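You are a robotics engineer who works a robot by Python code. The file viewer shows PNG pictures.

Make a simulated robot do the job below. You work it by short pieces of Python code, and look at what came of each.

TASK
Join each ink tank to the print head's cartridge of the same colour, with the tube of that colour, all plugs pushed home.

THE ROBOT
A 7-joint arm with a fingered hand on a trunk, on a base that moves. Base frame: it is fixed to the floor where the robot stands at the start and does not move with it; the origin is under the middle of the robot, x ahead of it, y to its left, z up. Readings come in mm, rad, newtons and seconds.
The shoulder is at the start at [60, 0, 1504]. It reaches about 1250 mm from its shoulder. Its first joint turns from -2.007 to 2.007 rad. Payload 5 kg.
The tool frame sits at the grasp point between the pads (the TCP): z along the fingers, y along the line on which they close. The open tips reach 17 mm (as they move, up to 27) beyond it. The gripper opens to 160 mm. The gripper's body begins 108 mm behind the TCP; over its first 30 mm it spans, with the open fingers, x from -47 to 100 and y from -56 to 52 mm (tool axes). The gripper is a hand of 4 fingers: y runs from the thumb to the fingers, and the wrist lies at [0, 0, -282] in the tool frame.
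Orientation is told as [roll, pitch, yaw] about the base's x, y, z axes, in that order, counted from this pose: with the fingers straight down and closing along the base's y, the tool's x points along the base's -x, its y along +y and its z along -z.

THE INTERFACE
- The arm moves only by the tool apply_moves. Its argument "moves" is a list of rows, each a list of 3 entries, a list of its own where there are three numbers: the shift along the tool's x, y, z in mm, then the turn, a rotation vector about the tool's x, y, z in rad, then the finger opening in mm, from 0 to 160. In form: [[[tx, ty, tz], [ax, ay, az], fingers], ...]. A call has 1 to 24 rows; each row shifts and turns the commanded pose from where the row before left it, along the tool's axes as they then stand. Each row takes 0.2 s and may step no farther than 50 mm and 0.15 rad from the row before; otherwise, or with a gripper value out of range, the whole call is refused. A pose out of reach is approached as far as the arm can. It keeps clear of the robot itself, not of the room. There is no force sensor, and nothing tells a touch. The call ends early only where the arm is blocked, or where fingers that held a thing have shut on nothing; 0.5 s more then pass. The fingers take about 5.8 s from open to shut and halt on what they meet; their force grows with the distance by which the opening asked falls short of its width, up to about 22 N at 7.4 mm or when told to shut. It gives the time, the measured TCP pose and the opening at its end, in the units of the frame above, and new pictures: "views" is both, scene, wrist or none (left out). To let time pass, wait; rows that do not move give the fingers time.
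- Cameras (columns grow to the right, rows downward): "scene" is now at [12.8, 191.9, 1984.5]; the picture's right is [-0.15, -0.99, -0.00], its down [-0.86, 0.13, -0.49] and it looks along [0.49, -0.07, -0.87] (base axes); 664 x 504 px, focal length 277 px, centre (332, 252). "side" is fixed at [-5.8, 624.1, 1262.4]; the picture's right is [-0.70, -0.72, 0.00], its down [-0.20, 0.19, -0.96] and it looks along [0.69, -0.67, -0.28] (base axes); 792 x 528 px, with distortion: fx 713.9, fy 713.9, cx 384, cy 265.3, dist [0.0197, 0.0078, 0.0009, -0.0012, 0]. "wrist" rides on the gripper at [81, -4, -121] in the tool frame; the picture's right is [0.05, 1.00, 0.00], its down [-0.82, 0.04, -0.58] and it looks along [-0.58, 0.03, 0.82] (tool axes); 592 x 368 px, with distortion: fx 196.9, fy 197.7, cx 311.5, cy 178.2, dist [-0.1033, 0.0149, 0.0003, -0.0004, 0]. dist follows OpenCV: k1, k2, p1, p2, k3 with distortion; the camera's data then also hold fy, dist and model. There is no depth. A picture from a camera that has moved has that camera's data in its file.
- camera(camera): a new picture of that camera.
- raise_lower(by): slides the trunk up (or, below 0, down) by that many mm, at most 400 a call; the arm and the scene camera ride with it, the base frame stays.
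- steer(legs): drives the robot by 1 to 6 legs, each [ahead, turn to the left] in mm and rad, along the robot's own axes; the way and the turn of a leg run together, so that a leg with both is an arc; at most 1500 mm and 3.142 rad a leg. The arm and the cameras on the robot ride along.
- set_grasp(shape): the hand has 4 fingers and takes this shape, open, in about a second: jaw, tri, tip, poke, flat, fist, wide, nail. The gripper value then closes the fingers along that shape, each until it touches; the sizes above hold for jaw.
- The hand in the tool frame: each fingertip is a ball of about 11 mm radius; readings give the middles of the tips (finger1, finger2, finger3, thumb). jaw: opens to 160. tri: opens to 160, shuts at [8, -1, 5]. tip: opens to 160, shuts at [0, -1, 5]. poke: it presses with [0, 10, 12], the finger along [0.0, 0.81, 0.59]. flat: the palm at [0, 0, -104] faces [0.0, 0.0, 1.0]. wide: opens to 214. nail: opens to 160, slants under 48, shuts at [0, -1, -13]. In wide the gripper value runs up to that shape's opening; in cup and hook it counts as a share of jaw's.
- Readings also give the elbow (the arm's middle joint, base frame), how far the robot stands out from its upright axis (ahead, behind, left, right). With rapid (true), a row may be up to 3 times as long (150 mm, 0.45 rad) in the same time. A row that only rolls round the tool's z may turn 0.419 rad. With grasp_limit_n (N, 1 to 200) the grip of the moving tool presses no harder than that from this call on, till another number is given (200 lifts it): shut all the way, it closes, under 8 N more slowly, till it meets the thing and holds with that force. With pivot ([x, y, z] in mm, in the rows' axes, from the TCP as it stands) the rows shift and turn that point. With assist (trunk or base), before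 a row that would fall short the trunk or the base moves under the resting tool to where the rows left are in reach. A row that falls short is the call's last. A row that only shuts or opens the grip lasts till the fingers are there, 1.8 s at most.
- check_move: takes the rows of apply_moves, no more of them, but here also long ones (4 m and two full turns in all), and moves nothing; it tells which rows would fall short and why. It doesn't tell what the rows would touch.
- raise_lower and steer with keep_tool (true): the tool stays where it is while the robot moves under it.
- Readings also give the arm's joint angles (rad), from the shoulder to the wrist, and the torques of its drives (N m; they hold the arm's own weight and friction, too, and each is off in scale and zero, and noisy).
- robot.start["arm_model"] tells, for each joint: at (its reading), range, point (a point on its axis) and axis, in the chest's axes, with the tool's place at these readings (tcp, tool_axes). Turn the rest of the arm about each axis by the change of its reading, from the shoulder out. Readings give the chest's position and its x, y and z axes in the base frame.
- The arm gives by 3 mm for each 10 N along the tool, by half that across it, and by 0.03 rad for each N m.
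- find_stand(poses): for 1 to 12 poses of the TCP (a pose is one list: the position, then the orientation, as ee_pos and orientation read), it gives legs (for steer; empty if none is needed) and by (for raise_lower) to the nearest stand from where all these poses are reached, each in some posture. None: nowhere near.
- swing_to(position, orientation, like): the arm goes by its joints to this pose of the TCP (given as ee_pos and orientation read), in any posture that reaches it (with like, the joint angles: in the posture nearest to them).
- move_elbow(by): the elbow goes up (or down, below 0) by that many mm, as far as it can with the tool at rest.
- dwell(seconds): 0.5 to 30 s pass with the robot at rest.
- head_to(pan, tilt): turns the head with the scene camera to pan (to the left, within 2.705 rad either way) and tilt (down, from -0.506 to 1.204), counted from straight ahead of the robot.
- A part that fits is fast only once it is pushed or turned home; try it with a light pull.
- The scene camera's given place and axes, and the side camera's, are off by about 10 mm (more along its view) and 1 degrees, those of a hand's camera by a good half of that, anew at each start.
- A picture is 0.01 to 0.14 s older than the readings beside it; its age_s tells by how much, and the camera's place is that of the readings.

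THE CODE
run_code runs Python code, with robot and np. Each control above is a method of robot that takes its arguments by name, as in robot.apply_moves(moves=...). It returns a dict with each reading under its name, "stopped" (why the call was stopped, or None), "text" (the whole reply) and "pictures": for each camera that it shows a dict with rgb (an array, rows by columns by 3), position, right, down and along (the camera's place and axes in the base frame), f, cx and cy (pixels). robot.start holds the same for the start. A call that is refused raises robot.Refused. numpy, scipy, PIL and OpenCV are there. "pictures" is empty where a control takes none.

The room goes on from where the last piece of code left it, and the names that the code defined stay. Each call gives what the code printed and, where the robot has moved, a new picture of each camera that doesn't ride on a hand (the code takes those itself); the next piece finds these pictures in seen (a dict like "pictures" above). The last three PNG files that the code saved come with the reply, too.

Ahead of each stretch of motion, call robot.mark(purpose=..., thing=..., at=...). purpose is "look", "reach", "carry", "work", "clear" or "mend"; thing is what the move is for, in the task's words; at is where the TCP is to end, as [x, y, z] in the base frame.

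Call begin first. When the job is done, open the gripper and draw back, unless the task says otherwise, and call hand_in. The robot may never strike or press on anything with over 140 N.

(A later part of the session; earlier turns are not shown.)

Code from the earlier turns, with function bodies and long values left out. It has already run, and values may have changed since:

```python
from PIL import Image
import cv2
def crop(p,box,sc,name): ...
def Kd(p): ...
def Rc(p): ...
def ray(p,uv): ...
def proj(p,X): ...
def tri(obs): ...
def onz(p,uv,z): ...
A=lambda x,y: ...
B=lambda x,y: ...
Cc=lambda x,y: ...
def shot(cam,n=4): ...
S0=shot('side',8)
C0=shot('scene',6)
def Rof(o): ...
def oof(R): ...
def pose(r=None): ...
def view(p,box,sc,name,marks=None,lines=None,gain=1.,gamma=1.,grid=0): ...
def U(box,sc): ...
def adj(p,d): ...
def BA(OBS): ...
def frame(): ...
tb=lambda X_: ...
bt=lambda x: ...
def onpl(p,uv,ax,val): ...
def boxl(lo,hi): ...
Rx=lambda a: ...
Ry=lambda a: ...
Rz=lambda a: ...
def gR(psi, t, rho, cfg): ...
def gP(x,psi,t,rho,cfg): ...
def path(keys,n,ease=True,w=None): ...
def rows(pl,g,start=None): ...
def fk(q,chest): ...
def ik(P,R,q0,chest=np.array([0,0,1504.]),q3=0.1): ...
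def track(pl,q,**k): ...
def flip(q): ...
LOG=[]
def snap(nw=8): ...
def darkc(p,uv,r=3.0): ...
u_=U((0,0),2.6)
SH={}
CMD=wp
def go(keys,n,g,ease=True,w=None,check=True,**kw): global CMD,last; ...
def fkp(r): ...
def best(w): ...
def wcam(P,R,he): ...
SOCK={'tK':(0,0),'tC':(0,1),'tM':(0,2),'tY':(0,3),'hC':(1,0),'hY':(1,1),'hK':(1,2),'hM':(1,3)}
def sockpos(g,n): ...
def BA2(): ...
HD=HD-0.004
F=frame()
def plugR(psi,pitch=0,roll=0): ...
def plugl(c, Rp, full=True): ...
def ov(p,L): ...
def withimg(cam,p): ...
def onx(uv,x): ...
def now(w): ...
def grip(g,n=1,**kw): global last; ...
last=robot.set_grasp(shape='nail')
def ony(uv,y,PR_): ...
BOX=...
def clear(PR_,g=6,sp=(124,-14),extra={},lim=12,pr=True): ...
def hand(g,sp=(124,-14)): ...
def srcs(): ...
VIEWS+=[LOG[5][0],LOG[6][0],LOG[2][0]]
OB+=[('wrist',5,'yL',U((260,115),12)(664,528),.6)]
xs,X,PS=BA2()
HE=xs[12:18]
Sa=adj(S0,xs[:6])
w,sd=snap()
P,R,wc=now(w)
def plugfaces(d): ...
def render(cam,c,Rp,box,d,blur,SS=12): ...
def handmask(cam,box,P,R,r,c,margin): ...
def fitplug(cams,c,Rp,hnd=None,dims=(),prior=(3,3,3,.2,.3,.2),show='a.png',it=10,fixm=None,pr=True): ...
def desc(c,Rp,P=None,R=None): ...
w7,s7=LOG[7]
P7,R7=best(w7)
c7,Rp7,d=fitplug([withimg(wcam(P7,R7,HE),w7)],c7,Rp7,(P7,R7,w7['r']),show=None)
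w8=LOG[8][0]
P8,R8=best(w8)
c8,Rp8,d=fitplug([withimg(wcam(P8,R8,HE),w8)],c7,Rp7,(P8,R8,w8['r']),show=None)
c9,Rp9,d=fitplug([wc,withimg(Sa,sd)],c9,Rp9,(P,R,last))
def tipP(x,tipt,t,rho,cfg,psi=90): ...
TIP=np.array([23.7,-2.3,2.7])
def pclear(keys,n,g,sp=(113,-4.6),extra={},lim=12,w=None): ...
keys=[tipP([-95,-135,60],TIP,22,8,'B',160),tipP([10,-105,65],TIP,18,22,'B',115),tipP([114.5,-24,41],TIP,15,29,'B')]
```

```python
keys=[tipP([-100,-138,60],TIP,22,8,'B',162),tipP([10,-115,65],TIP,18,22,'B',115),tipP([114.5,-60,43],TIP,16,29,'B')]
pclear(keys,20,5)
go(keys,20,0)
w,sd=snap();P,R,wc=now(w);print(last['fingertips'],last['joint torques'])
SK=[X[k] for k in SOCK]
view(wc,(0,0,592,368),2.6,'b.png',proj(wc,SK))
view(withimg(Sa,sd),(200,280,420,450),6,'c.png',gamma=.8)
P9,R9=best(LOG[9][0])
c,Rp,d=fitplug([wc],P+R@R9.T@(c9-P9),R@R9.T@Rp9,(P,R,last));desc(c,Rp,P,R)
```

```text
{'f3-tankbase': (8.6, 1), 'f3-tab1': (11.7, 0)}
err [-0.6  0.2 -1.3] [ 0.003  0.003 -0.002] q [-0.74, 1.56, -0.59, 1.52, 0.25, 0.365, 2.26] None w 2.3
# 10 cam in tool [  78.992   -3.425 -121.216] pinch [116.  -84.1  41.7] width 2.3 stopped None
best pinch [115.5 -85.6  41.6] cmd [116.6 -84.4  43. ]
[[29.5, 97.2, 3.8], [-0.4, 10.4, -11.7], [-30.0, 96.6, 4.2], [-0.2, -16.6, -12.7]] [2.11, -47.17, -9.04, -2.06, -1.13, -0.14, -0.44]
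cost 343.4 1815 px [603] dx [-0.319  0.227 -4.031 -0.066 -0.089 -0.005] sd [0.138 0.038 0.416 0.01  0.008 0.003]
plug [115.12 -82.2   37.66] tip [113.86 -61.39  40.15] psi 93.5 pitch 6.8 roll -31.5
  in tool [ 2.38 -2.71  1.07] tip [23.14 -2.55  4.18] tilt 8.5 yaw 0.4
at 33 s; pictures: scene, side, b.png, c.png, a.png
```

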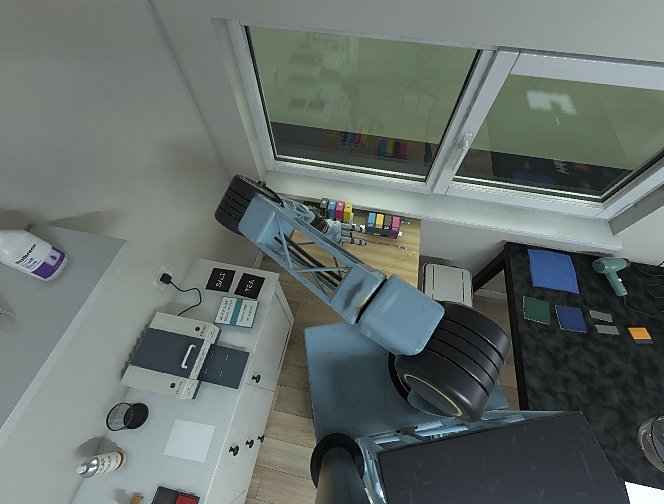

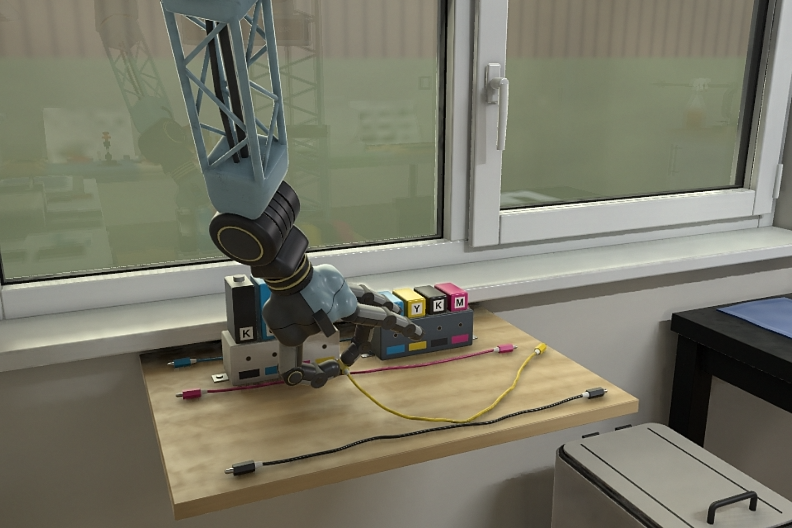

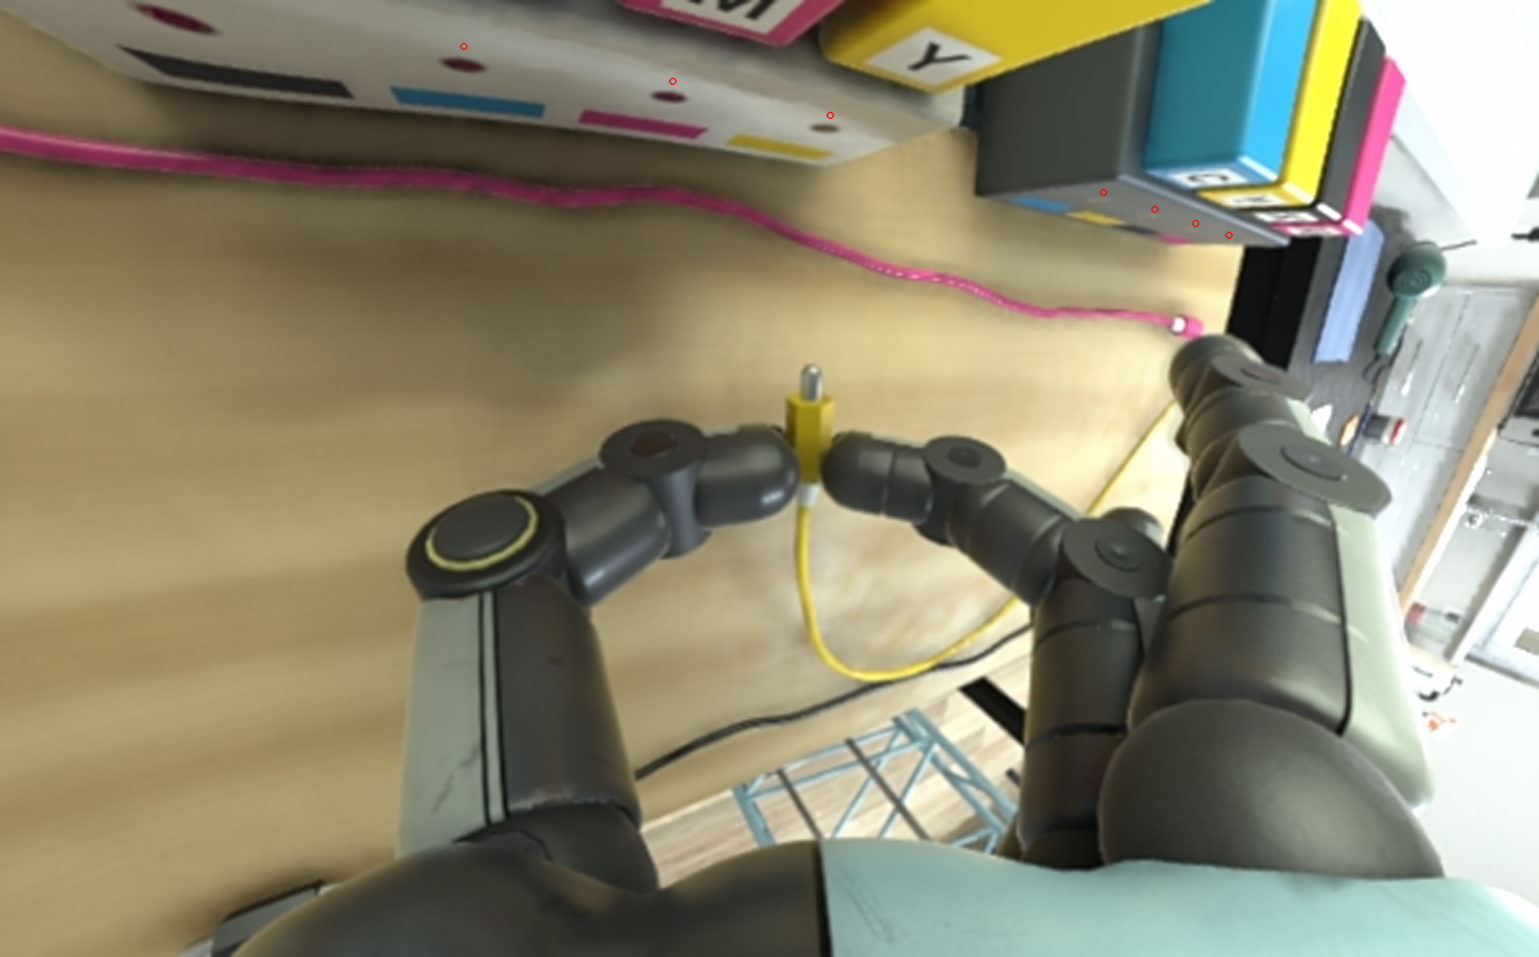

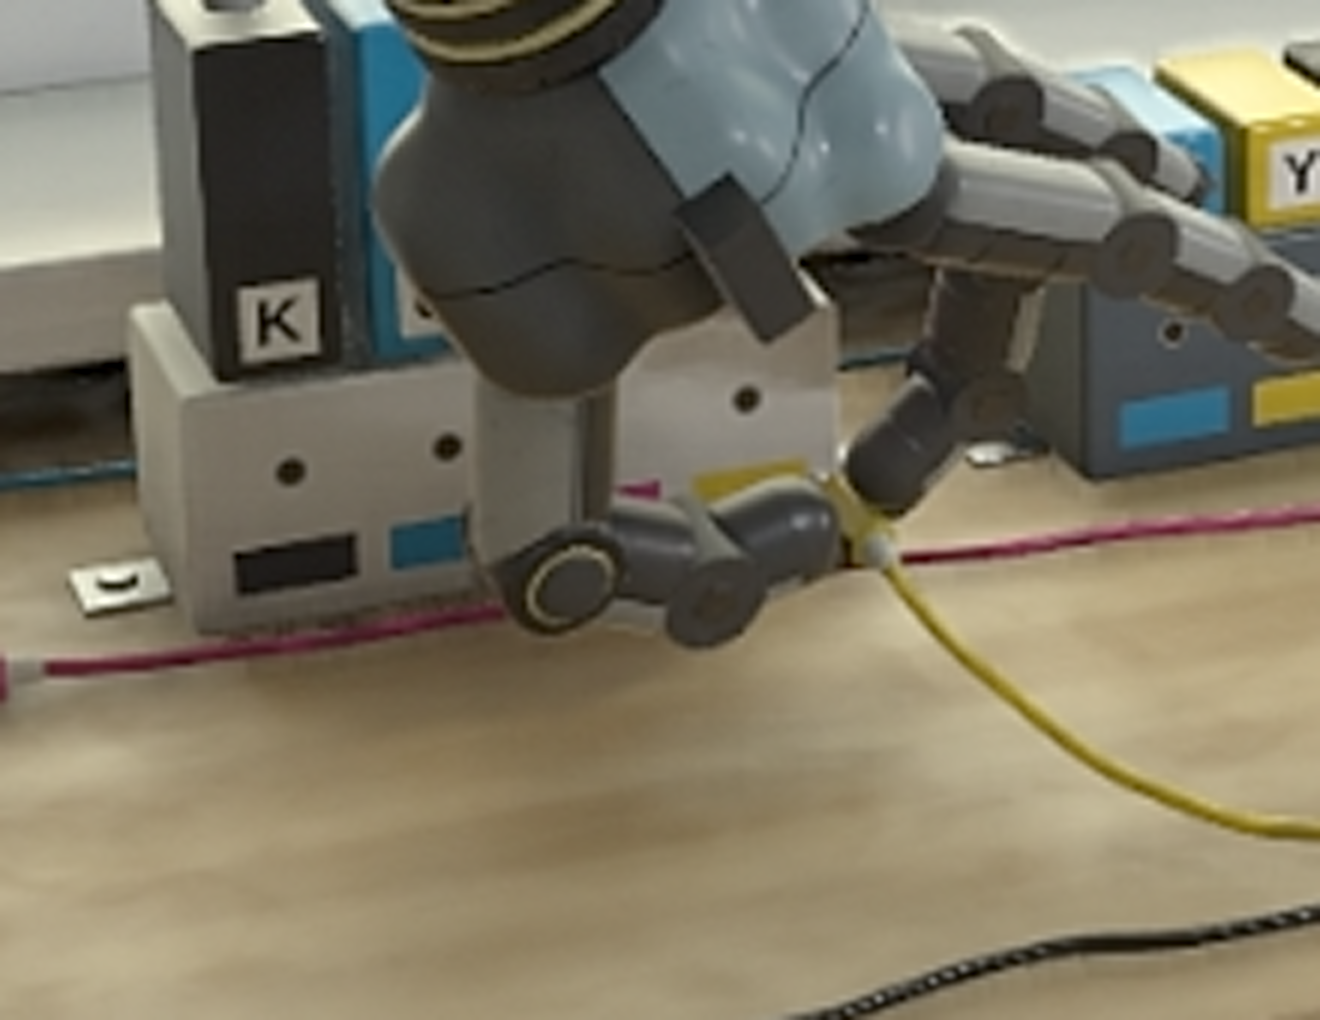

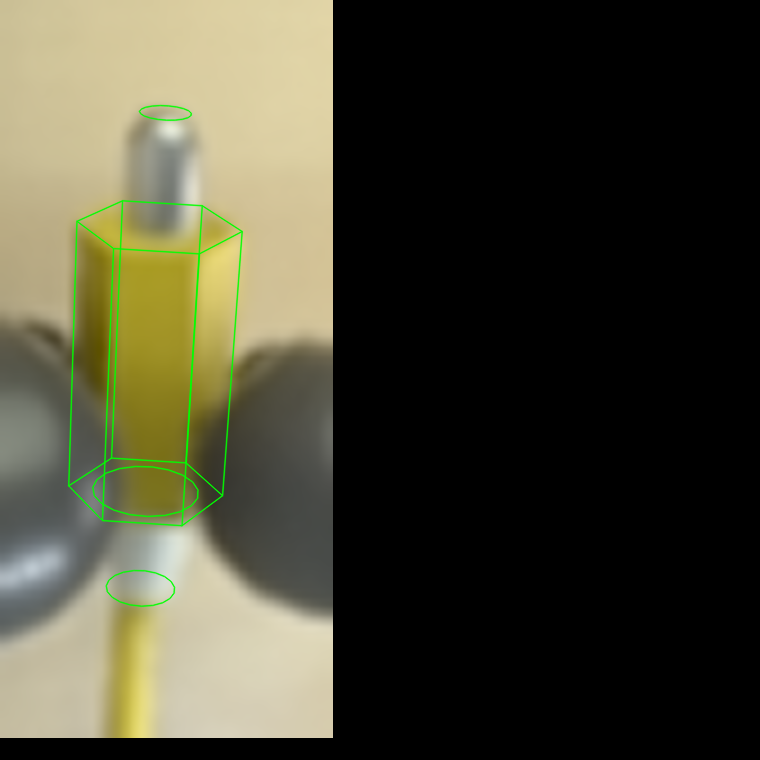

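```python
VIEWS+=[LOG[10][0]];vi=len(VIEWS)-1
for k,q in [('tK',(175,19)),('tC',(463,65)),('tM',(669,97)),('tY',(824,128))]: OB.append(('wrist',vi,k,u_(*q),.5))
OB.append(('wrist',vi,'mR',u_(1191,327),1))
OB.append(('side',vi,np.array([0,-16.3,-13.3]),U((200,280),6)(793,525),.6))
xs,X,PS=BA2();HE=xs[12:18];Sa=adj(S0,xs[:6]);Ca=adj(C0,xs[6:12])
for k in ('yL','mL','kL','cL','yR','mR','kR','cR','tY','hY'):print(k,tb(X[k]))
print(xs[25:25+42].reshape(-1,6))
view(withimg(Sa,sd),(305,335,375,395),16,'a.png',gamma=.6)
print(last['elbow'],tb(last['elbow']),last['chest position'],last['chest axes'])
srcs()
```

```text
res ('side', 4, array([ 30. , 124.2, -14.5])) [ 1.165 -1.143]
  res ('wrist', 0, 'cornerR') [0.428 1.281]
  res ('wrist', 3, array([  0. ,  22.6, -11.5])) [-1.551 -0.345]
cost 41.37826156274622 165
he [-2.009 -2.598 -1.281 -0.001 -0.003  0.01 ] [0.402 0.362 0.35  0.002 0.002 0.002] 
geom [  1.713  -2.035  40.55   -0.003  37.912 229.36    0.019] [0.422 0.578 0.496 0.003 0.129 0.437 0.612] 
side [ 0.757  3.079  0.409  0.006 -0.009  0.003]
yL [-98.247 -92.998   6.898]
mL [-81.328 -11.565   6.948]
kL [ -56.548 -228.46     7.019]
cL [-78.614 103.94    6.98 ]
yR [389.191 -93.745   6.97 ]
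mR [404.475 -45.979   6.983]
kR [ 431.24  -232.346    6.888]
cR [407.505 104.787   6.949]
tY [115.449  -2.38   40.55 ]
hY [268.985  -2.826  40.55 ]
[[-0.22   0.062  0.001  0.    -0.    -0.   ]
 [-0.821  0.966 -1.207  0.     0.001  0.001]
 [-0.048 -0.862  0.372 -0.001 -0.     0.   ]
 [-0.782 -0.126  0.414 -0.001  0.    -0.   ]
 [ 0.681  0.717 -0.98   0.001 -0.001 -0.001]
 [ 0.108  0.24   0.642 -0.    -0.     0.   ]
 [ 1.065 -1.003  0.806  0.     0.     0.   ]]
[442.2, 318.3, 1473.7] [ -62.027 -423.473  658.599] [-0.4, 1.0, 1502.3] [[1.0, 0.0001, -0.0002], [-0.0001, 1.0, 0.0], [0.0002, 0.0, 1.0]]
[-0.9 -1.  -0.5] [0.6 1.2 0.5] [-0.     0.001 -0.001] | [ 0.1 -1.  -1. ] [0.9 0.3 1. ] [-0.001  0.001  0.   ] | 
[-0.9 -0.7 -0.2] [-0.3  1.1  0.4] [-0.004 -0.001 -0.001] | [-0.1 -2.  -0.3] [ 0.9  1.8 -0.3] [-0.003  0.001 -0.   ] | 
[1.8 0.4 1.3] [ 0.5 -0.4 -2.1] [-0.002  0.001 -0.001] | [1.  0.3 0.9] [ 0.2 -0.3 -1.3] [-0.     0.002  0.   ] | 
[1.6 0.4 0.3] [ 1.  -0.5 -1.2] [-0.002  0.001  0.001] | [-0.2 -0.1  2.6] [-1.7  0.2 -2. ] [-0.002 -0.002  0.003] | 
[ 0.5 -1.4  2. ] [-0.7  1.4 -1.9] [ 0.001 -0.     0.   ] | [ 0.5 -0.7  1.6] [-0.6  0.7 -1.6] [-0.004  0.001  0.001] | 
[ 1.4 -0.5 -0.6] [ 1.5  0.4 -0.4] [ 0.002  0.001 -0.002] | [ 1.3 -0.   0.6] [ 0.6 -0.  -1.3] [-0.001  0.002 -0.001] | 
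[ 1.9 -1.6  0.3] [ 1.7  1.5 -1.1] [-0.002  0.001 -0.002] | [ 0.7 -1.4 -0.5] [1.  1.3 0.1] [-0.004  0.002  0.   ] | 
[ 0.2  1.1 -0.7] [-0.4  1.1  0.5] [ 0.001 -0.001  0.001] | [ 1.7 -2.  -2.2] [-2.7 -1.8  1.1] [-0.001  0.001  0.001] | 
[0.9 3.4 1.4] [-0.1  3.4 -1.5] [-0.003 -0.001 -0.001] | [ 2.4  0.1 -1.7] [-2.9  0.2  0.5] [-0.002 -0.001 -0.001] | 
[ 0.   2.6 -0.2] [-0.   2.6  0.3] [ 0.     0.001 -0.001] | [ 1.2 -0.2 -0.3] [-1.2 -0.2 -0.3] [-0.002  0.001 -0.   ] | 
[1.1 0.5 0.2] [-0.9  0.5 -0.6] [ 0.    -0.003  0.001] | [ 2.5 -1.9 -2.7] [-3.5 -1.9  1.4] [-0.001 -0.003  0.002] | 
[ 1.1  1.2 -0.2] [0.9 0.9 1. ] [-0.001  0.001 -0.001] | [ 0.7 -2.1 -0.7] [-2.3  0.3  0.4] [-0.     0.002 -0.002] |
at 33 s; pictures: a.png
```

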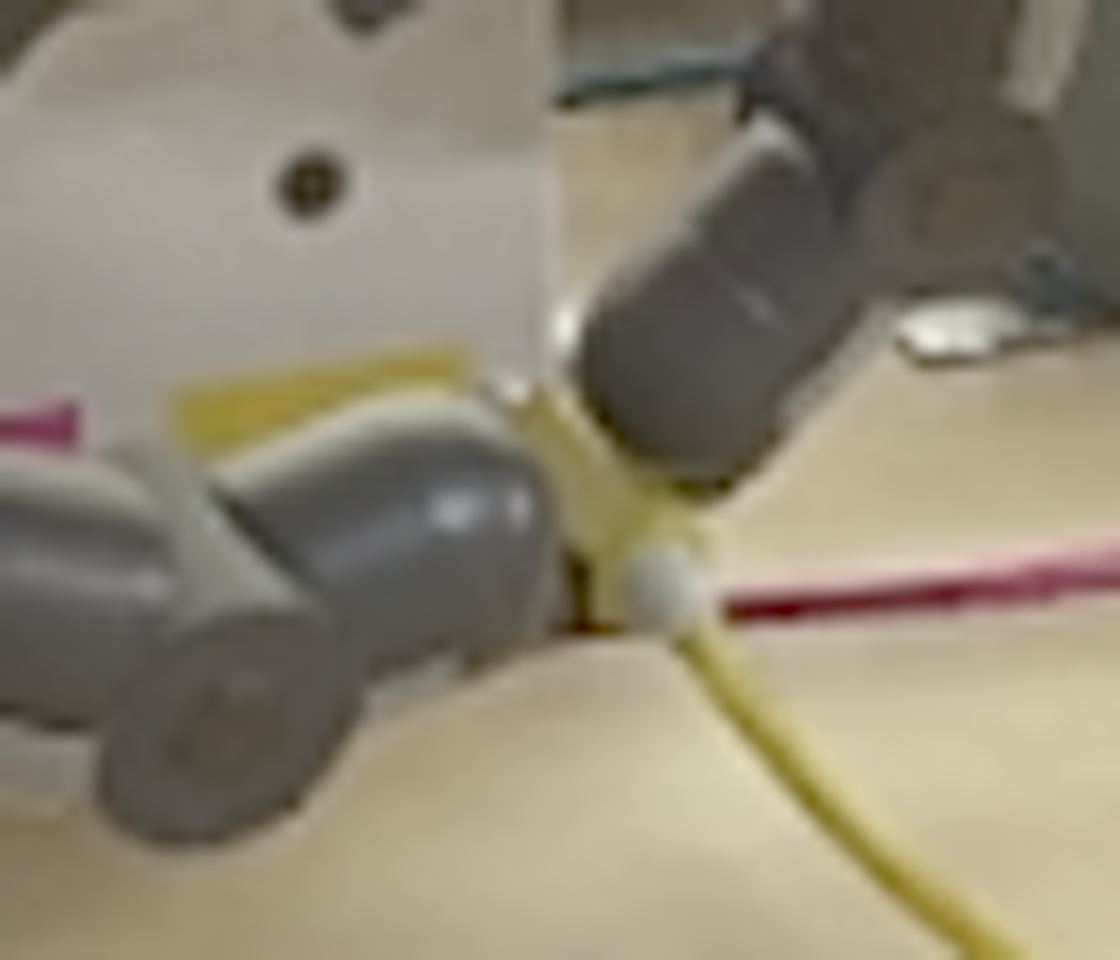

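```python
_hm=handmask
def handmask(cam,box,P,R,r,c,margin): return _hm(cam,box,P,R,r,c,min(margin,1.3))
wt=wcam(np.zeros(3),np.eye(3),HE)
P,R=PS[-1];wc=withimg(wcam(P,R,HE),w)
c,Rp,d=fitplug([wc,withimg(Sa,sd)],P+R@[2.6,-2.7,.6],Rp,(P,R,last));desc(c,Rp,P,R)
f=U((305,335),16)
print('cone end',R.T@(tri([(Sa,f(680,620)),(wc,proj(wc,c-Rp[:,0]*21.4)[0])])[0]-P),'tip',R.T@(tri([(Sa,f(497,393)),(wc,proj(wc,c+Rp[:,0]*21)[0])])[0]-P))
def aim(x,tipt,axt,t,rho,cfg,psi=90,pit=0):
    R=F@Rz(psi)@Ry(-pit)@Rz(-90)@F.T@gR(90,t,rho,cfg);return bt(x)-R@np.array(tipt),R
O=X['tK']-[0,0,40];HD=HD+xs[21];F=frame();print(tb(X['tY']),tb(X['hM']))
BOX['table']=((-139,-258,-20),(488,180,0.))
TIP=R.T@(c+Rp[:,0]*21-P)
for sp in((97,4),(80,11)):
  for t,vv in((14,0),(18,0),(18,9),(22,9)):
    for rho in(15,20,25,29):
        print(sp,t,vv,rho,end=' ');clear(tipP([113.7,vv,40],TIP,t,rho,'B'),3,sp,lim=4)
```

```text
cost 772.9 2199 px [601, 130] dx [ 0.396  0.071  0.049  0.005 -0.031 -0.017] sd [0.057 0.029 0.099 0.01  0.005 0.002]
plug [115.33 -80.38  38.97] tip [114.04 -59.67  42.2 ] psi 93.6 pitch 8.8 roll -31.0
  in tool [ 3.   -2.77  0.61] tip [23.85 -2.28  3.07] tilt 6.7 yaw 1.3
cone end [-16.978  -3.247  -3.44 ] tip [24.037 -2.363  2.665]
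[113.736   0.     40.   ] [343.097   0.019  40.   ]
(97, 4) 14 0 15 {'f1-headbase': -7.7, 'f1-carts': -6.4}
(97, 4) 14 0 20 {'f1-headbase': 0.5, 'f1-carts': -3.8}
(97, 4) 14 0 25 {'f1-tanks': 3.6, 'f1-carts': -0.4}
(97, 4) 14 0 29 {'f1-tanks': 2.1, 'cam-caps': 0.2, 'f1-carts': 2.7}
(97, 4) 18 0 15 {'f1-headbase': -7.3, 'f1-carts': -6.3}
(97, 4) 18 0 20 {'f1-headbase': 0.9, 'f1-carts': -3.6}
(97, 4) 18 0 25 {'f1-carts': -0.3}
(97, 4) 18 0 29 {'f1-carts': 3.0}
(97, 4) 18 9 15 {'f1-headbase': -7.3, 'f1-carts': -6.3}
(97, 4) 18 9 20 {'f1-tanks': 2.6, 'f1-headbase': 0.9, 'f1-carts': -3.6}
(97, 4) 18 9 25 {'f1-tanks': 0.1, 'f1-carts': -0.3}
(97, 4) 18 9 29 {'f1-tanks': -1.9, 'cam-caps': 1.8, 'f1-carts': 3.0}
(97, 4) 22 9 15 {'f1-headbase': -6.9, 'f1-carts': -6.2}
(97, 4) 22 9 20 {'f1-headbase': 1.3, 'f1-carts': -3.5}
(97, 4) 22 9 25 {'f1-carts': -0.1}
(97, 4) 22 9 29 {'f1-tanks': 2.9, 'f1-carts': 3.2}
(80, 11) 14 0 15 {'f1-headbase': 0.2}
(80, 11) 14 0 20 {'f1-headbase': 1.9}
(80, 11) 14 0 25 {'f1-tanks': 1.8}
(80, 11) 14 0 29 {'f1-tanks': 0.2, 'cam-caps': 0.2}
(80, 11) 18 0 15 {'f1-headbase': 0.4}
(80, 11) 18 0 20 {'f1-headbase': 2.0}
(80, 11) 18 0 25 {}
(80, 11) 18 0 29 {}
(80, 11) 18 9 15 {'f1-headbase': 0.4}
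(80, 11) 18 9 20 {'f1-tanks': 0.8, 'f1-headbase': 2.0}
(80, 11) 18 9 25 {'f1-tanks': -2.1}
(80, 11) 18 9 29 {'f1-tanks': -4.0, 'cam-caps': 1.8}
(80, 11) 22 9 15 {'f1-headbase': 0.5}
(80, 11) 22 9 20 {'f1-headbase': 2.3}
(80, 11) 22 9 25 {'f1-tanks': 2.3}
(80, 11) 22 9 29 {'f1-tanks': -0.1}
at 33 s; pictures: a.png
```

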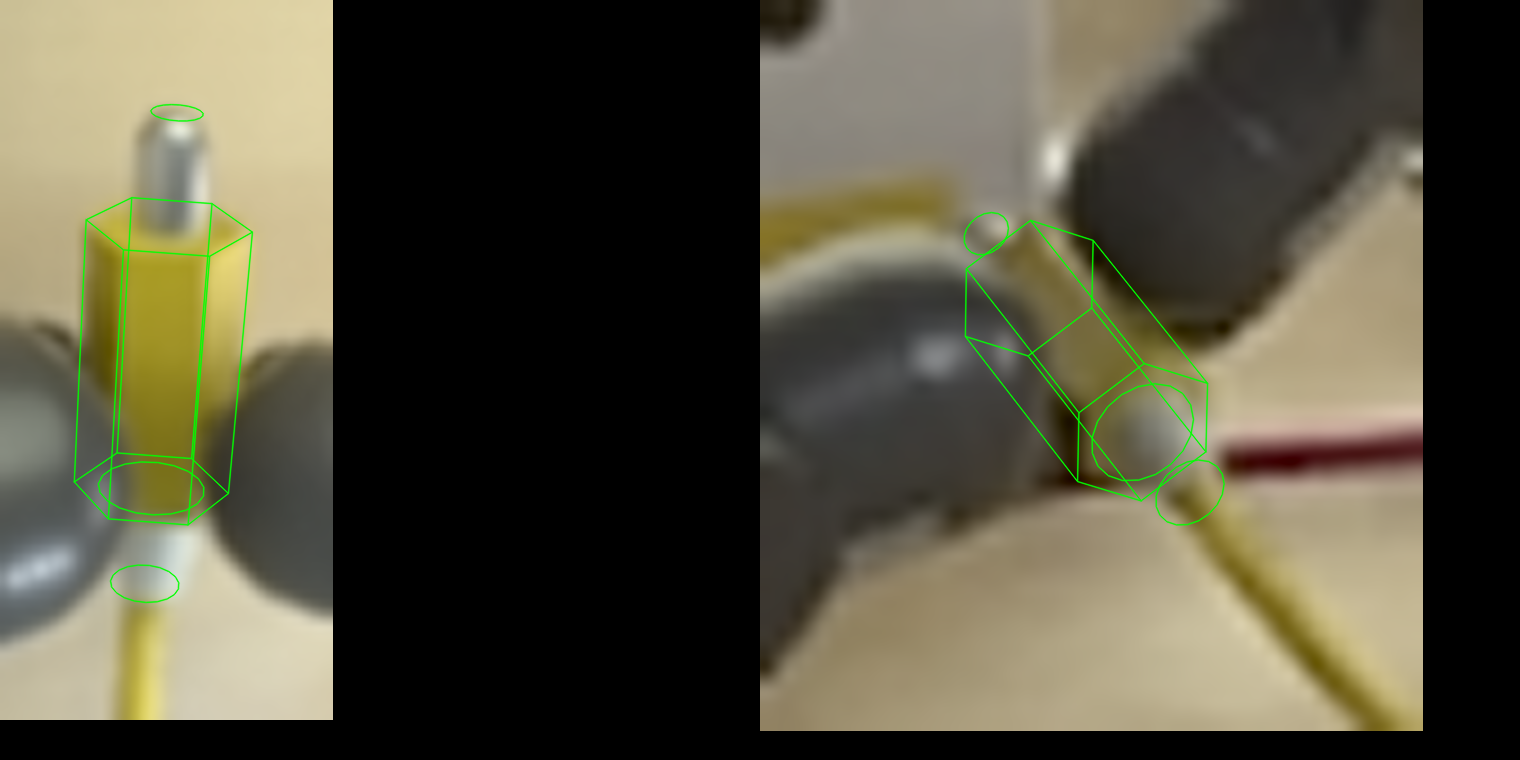

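```python
def offs(P,R,tip): return ((CMD[0]+CMD[1]@tip)-(P+R@tip))@F
TIP=np.array([24.,-2.4,2.7]);OFF=offs(P,R,TIP);print(OFF)
CT,RT=R.T@(c-P),R.T@Rp
keys=[tipP(np.array([113.7,-3,40])+OFF,TIP,15,27,'B')];pclear(keys,6,3,(92,6),lim=6)
go(keys,6,0)
w,sd=snap(4);P,R,wc=now(w);print(last['fingertips'],last['joint torques'])
view(wc,(0,0,592,368),2,'b.png',proj(wc,[X[k] for k in SOCK]))
view(withimg(Sa,sd),(240,230,420,400),6,'c.png',gamma=.8)
view(withimg(Sa,sd),(305,328,355,375),20,'a.png',gamma=.7,marks=[SH['tY'],proj(Sa,bt([113.7,-3,40]))[0]])
```

```text
[ 0.627 -0.086  0.529]
{'f1-carts': (3.8, 5), 'cam-caps': (5.4, 5)}
err [-1.  -1.2  0.4] [-0.003 -0.002  0.009] q [-0.627, 1.567, -0.578, 1.393, 0.218, 0.422, 2.234] None w 2.4
# 11 cam in tool [  80.724   -4.414 -118.977] pinch [115.4 -28.9  41.2] width 2.4 stopped None
best pinch [114.9 -29.3  40.8] cmd [116.3 -27.7  40.8]
[[30.7, 107.6, -2.4], [-0.4, 10.4, -11.7], [-29.8, 106.9, -1.8], [-0.2, -16.6, -12.7]] [4.57, -48.52, -10.7, -3.71, -1.29, -0.07, -0.72]
at 35 s; pictures: scene, side, b.png, c.png, a.png
```

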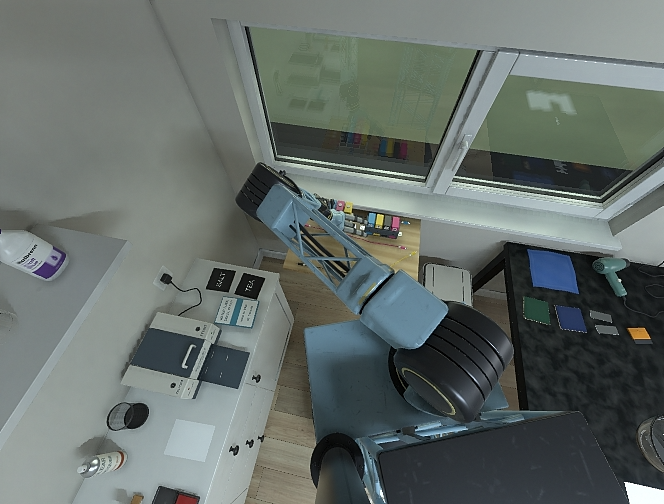

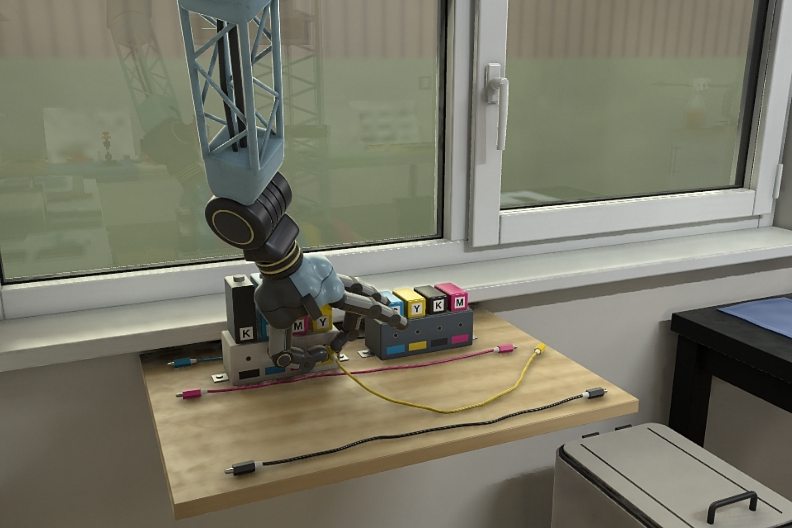

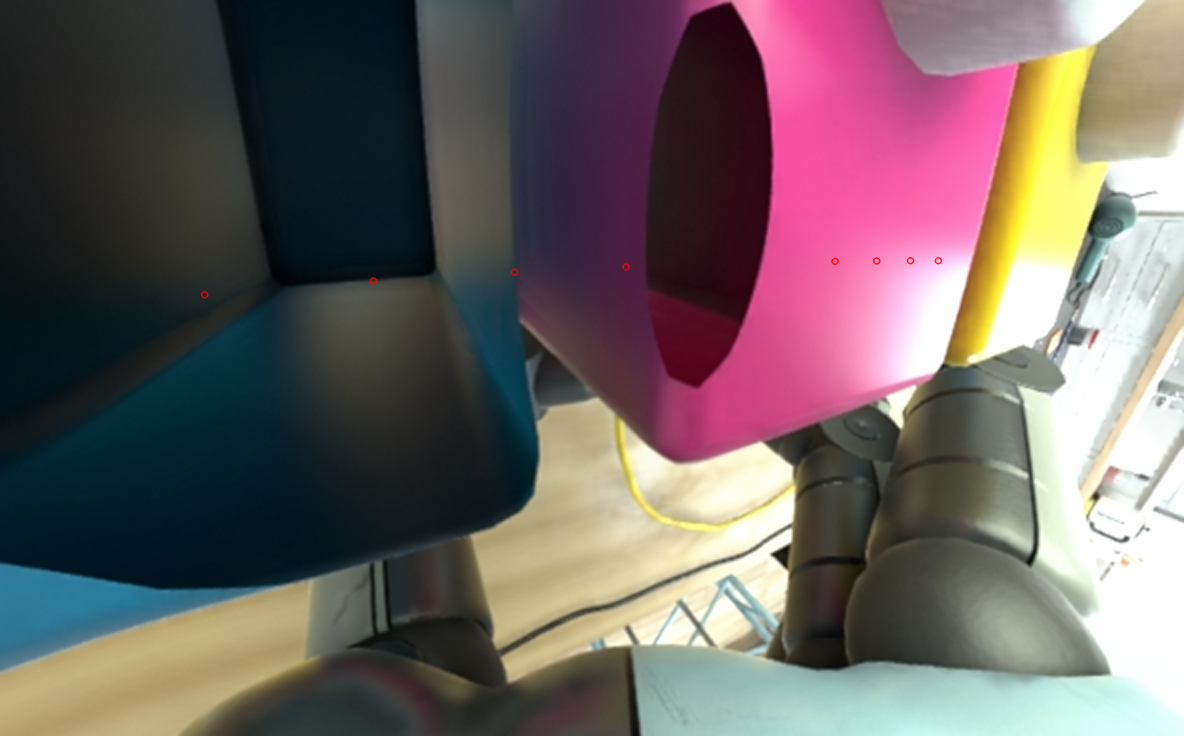

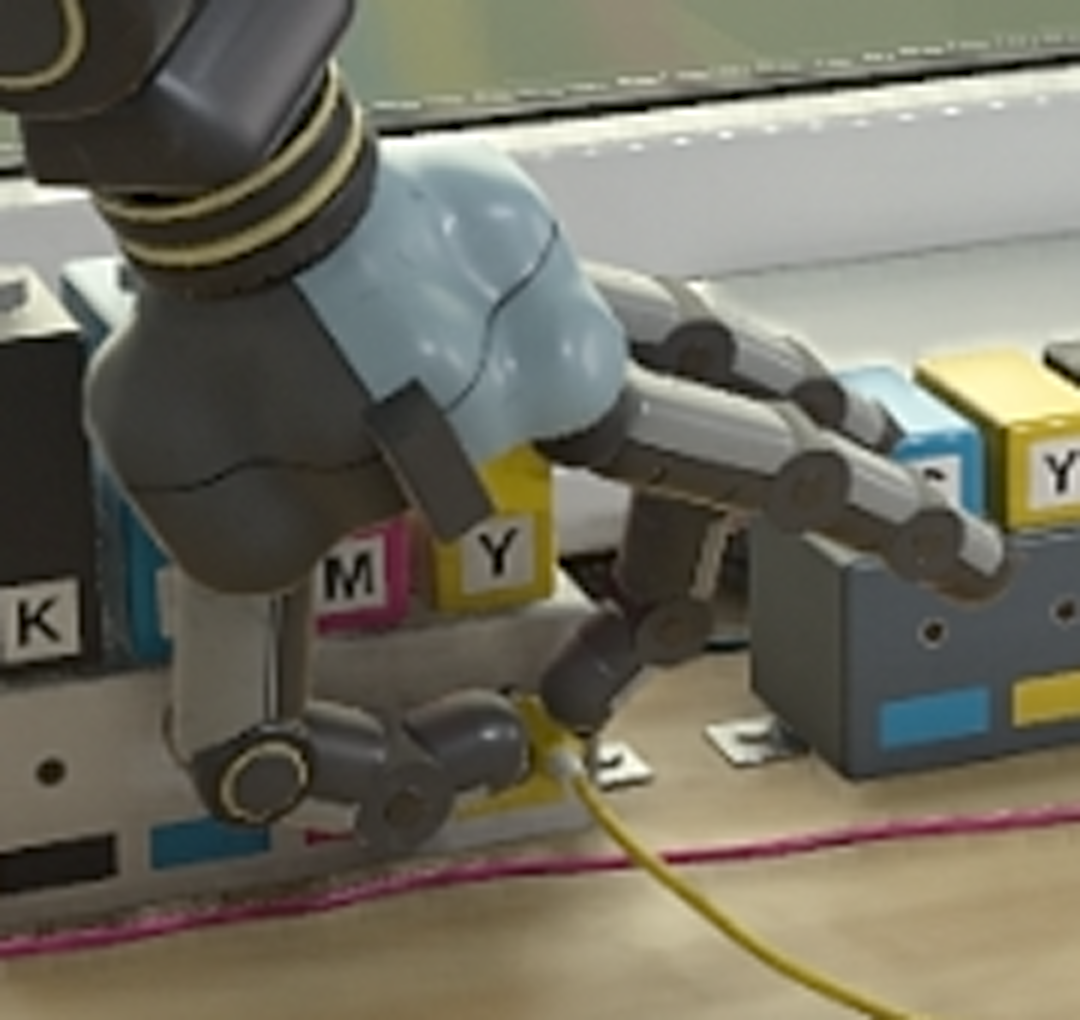

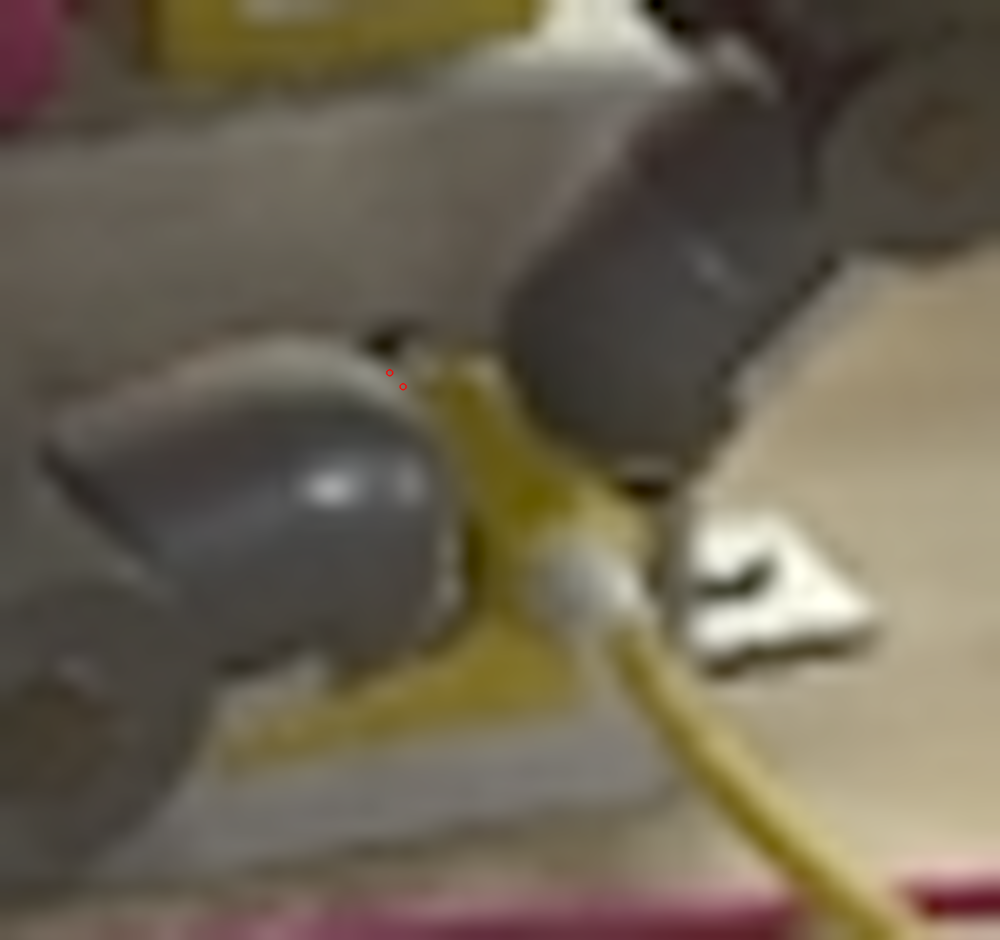

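```python
sc_=withimg(Sa,shot('side',6))
desc(P+R@CT,R@RT,P,R)
c,Rp,d=fitplug([sc_],P+R@CT,R@RT,(P,R,last),prior=(.2,2,2,.05,.05,.03));desc(c,Rp,P,R)
clear((P,R),2.4,(107.6,-2.4),lim=8)
for t,vv in((17,0),(19,0),(19,5),(22,9),(25,9)):
    for rho in(29,31,33):
        print(t,vv,rho,end=' ');clear(tipP([113.7,vv,40],TIP,t,rho,'B'),3,(107.6,-2.4),lim=5)
```

```text
plug [114.16 -25.49  37.34] tip [113.44  -4.72  40.31] psi 92.0 pitch 8.1 roll -29.3
  in tool [ 3.   -2.77  0.61] tip [23.85 -2.28  3.07] tilt 6.7 yaw 1.3
cost 151.7 327 px [107] dx [ 0.007 -0.761  0.478  0.034  0.034  0.035] sd [0.195 0.242 0.376 0.035 0.02  0.014]
plug [114.59 -25.58  38.13] tip [113.56  -4.7   40.13] psi 92.8 pitch 5.5 roll -27.7
  in tool [ 3.05 -2.03  0.11] tip [23.8  -2.26  3.29] tilt 8.7 yaw -0.6
{'cam-caps': 6.1, 'f1-carts': -2.7}
17 0 29 {'cam-caps': 4.9, 'f1-carts': -2.1}
17 0 31 {'cam-tanks': 4.2, 'cam-caps': 3.4, 'f1-carts': 1.6}
17 0 33 {'cam-tanks': 1.1, 'cam-caps': 2.4}
19 0 29 {'f1-carts': -1.9}
19 0 31 {'cam-tanks': 4.7, 'f1-carts': 1.7}
19 0 33 {'cam-tanks': 1.6}
19 5 29 {'f1-tanks': 4.7, 'f1-carts': -1.9}
19 5 31 {'f1-tanks': 3.9, 'cam-tanks': 4.7, 'cam-caps': 3.7, 'f1-carts': 1.7}
19 5 33 {'f1-tanks': 3.1, 'cam-tanks': 1.6, 'cam-caps': 2.8}
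22 9 29 {'f1-tanks': 4.6, 'f1-carts': -1.8}
22 9 31 {'f1-tanks': 3.6, 'f1-carts': 1.9}
22 9 33 {'f1-tanks': 2.7, 'cam-tanks': 2.1}
25 9 29 {'f1-carts': -1.6}
25 9 31 {'f1-carts': 2.1}
25 9 33 {'cam-tanks': 2.3}
at 35 s; pictures: a.png
```

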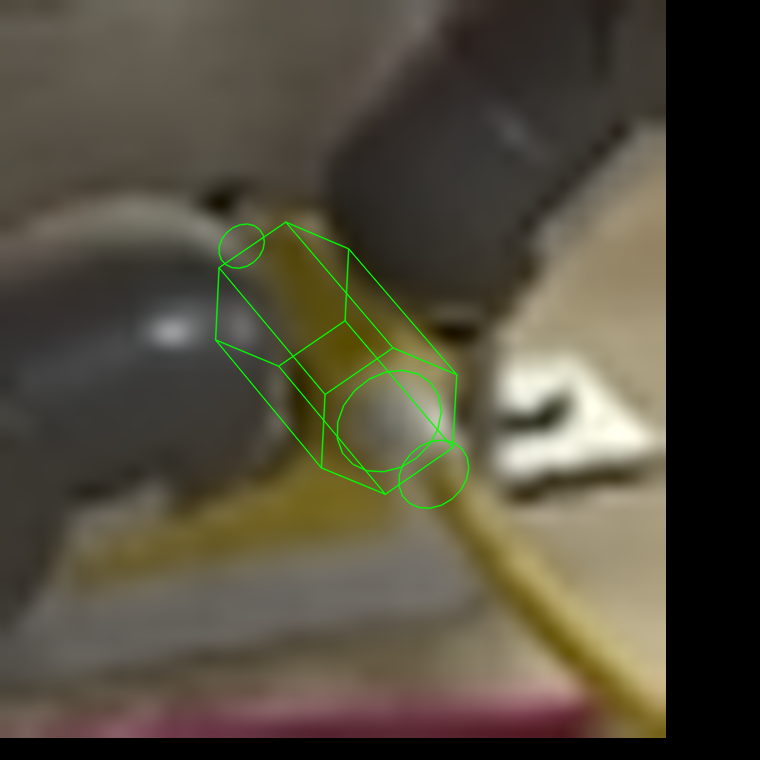

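```python
Pp,Rp_=PS[-1];pts_t=np.array([CT+RT@np.array(q) for q in[(21,0,2),(11.8,3.3,5.7),(11.8,-3.3,5.7),(-11.8,6,0),(-11.8,-6,0),(-21,0,0)]])
a=proj(Sa,Pp+pts_t@Rp_.T);b=proj(Sa,P+pts_t@R.T)
M,_=cv2.estimateAffinePartial2D(a,b);print(M,b-(a@M[:,:2].T+M[:,2]))
prev=dict(Sa);prev['rgbf']=cv2.warpAffine(LOG[10][1]['rgbf'],M,(792,528),flags=cv2.INTER_LANCZOS4)
bx=(314,336,342,366)
Image.fromarray(np.hstack([view(prev,bx,26,None,marks=b),view(sc_,bx,26,None,marks=b,gain=1.8,gamma=.9)])).save('a.png')
```

```text
[[ 0.912 -0.031 29.567]
 [ 0.031  0.912  8.758]] [[ 0.107  0.157]
 [-0.115  0.015]
 [ 0.058 -0.089]
 [-0.16   0.091]
 [ 0.159 -0.099]
 [-0.048 -0.074]]
at 35 s; pictures: a.png
```

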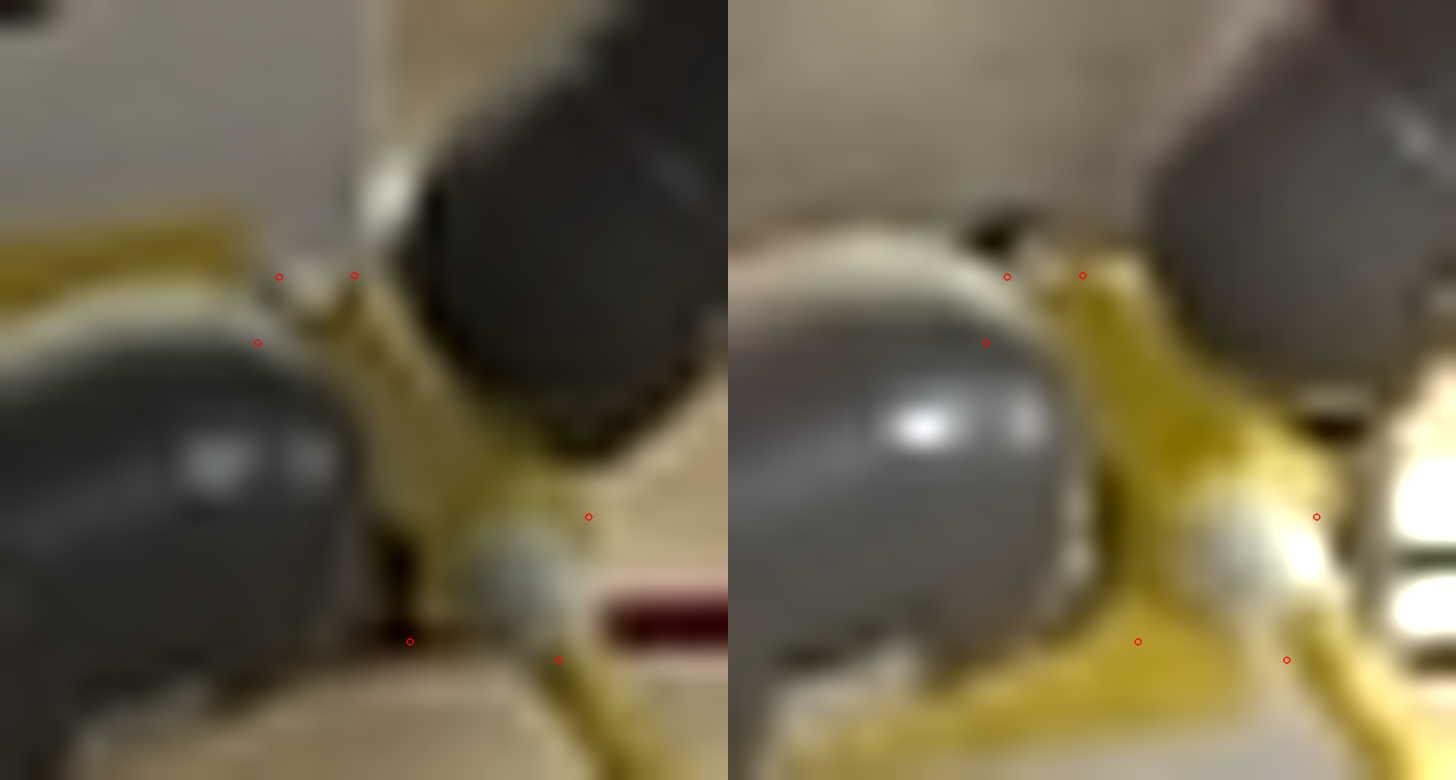

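```python
robot.mark(purpose='work',thing='yellow plug into tank Y',at=bt([113.7,-15,40]).tolist())
OFF=OFF+[-.4,0,-1.5];S_=np.array([113.7,0,40])+OFF
go([tipP(S_+[0,-2.5,0],TIP,18,30.5,'B'),tipP(S_+[0,6,0],TIP,19,30.5,'B')],7,0,ease=False,w=[3,4])
w,sd=snap(2);P,R,wc=now(w);print(last['fingertips'],last['joint torques'])
def cmp_side(ref,PRref,sd,P,R,bx,sc,name,gain=1.8):
    a=proj(Sa,PRref[0]+pts_t@PRref[1].T);b=proj(Sa,P+pts_t@R.T);M,_=cv2.estimateAffinePartial2D(a,b)
    prev=dict(Sa);prev['rgbf']=cv2.warpAffine(ref['rgbf'],M,(792,528),flags=cv2.INTER_LANCZOS4)
    Image.fromarray(np.hstack([view(prev,bx,sc,None,marks=b),view(withimg(Sa,sd),bx,sc,None,marks=b,gain=gain,gamma=.9)])).save(name)
cmp_side(LOG[10][1],PS[-1],sd,P,R,(312,334,340,364),26,'a.png');print(tb(P+R@TIP))
view(withimg(Sa,sd),(240,230,420,400),6,'c.png',gamma=.8)
```

```text
err [ 0.1  0.7 -1.3] [ 0.004 -0.001 -0.001] q [-0.686, 1.627, -0.644, 1.368, 0.209, 0.422, 2.279] stopped in row 7: the held thing left the tool; the commanded pose is now the measured one w 0.0
# 12 cam in tool [  80.614   -5.167 -121.154] pinch [116.9 -17.9  36.6] width 0.0 stopped stopped in row 7: the held thing left the tool; the commanded pose is now the measured one
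best pinch [116.  -18.8  36.7] cmd [116.8 -18.6  37.9]
[[29.8, 102.0, 2.9], [-0.2, 6.1, -13.3], [-29.8, 96.4, 3.2], [0.1, -13.2, -14.9]] [2.86, -46.46, -10.43, -1.41, -1.03, 0.03, -0.44]
[113.088   5.767  37.785]
at 37 s; pictures: scene, side, a.png, c.png
```

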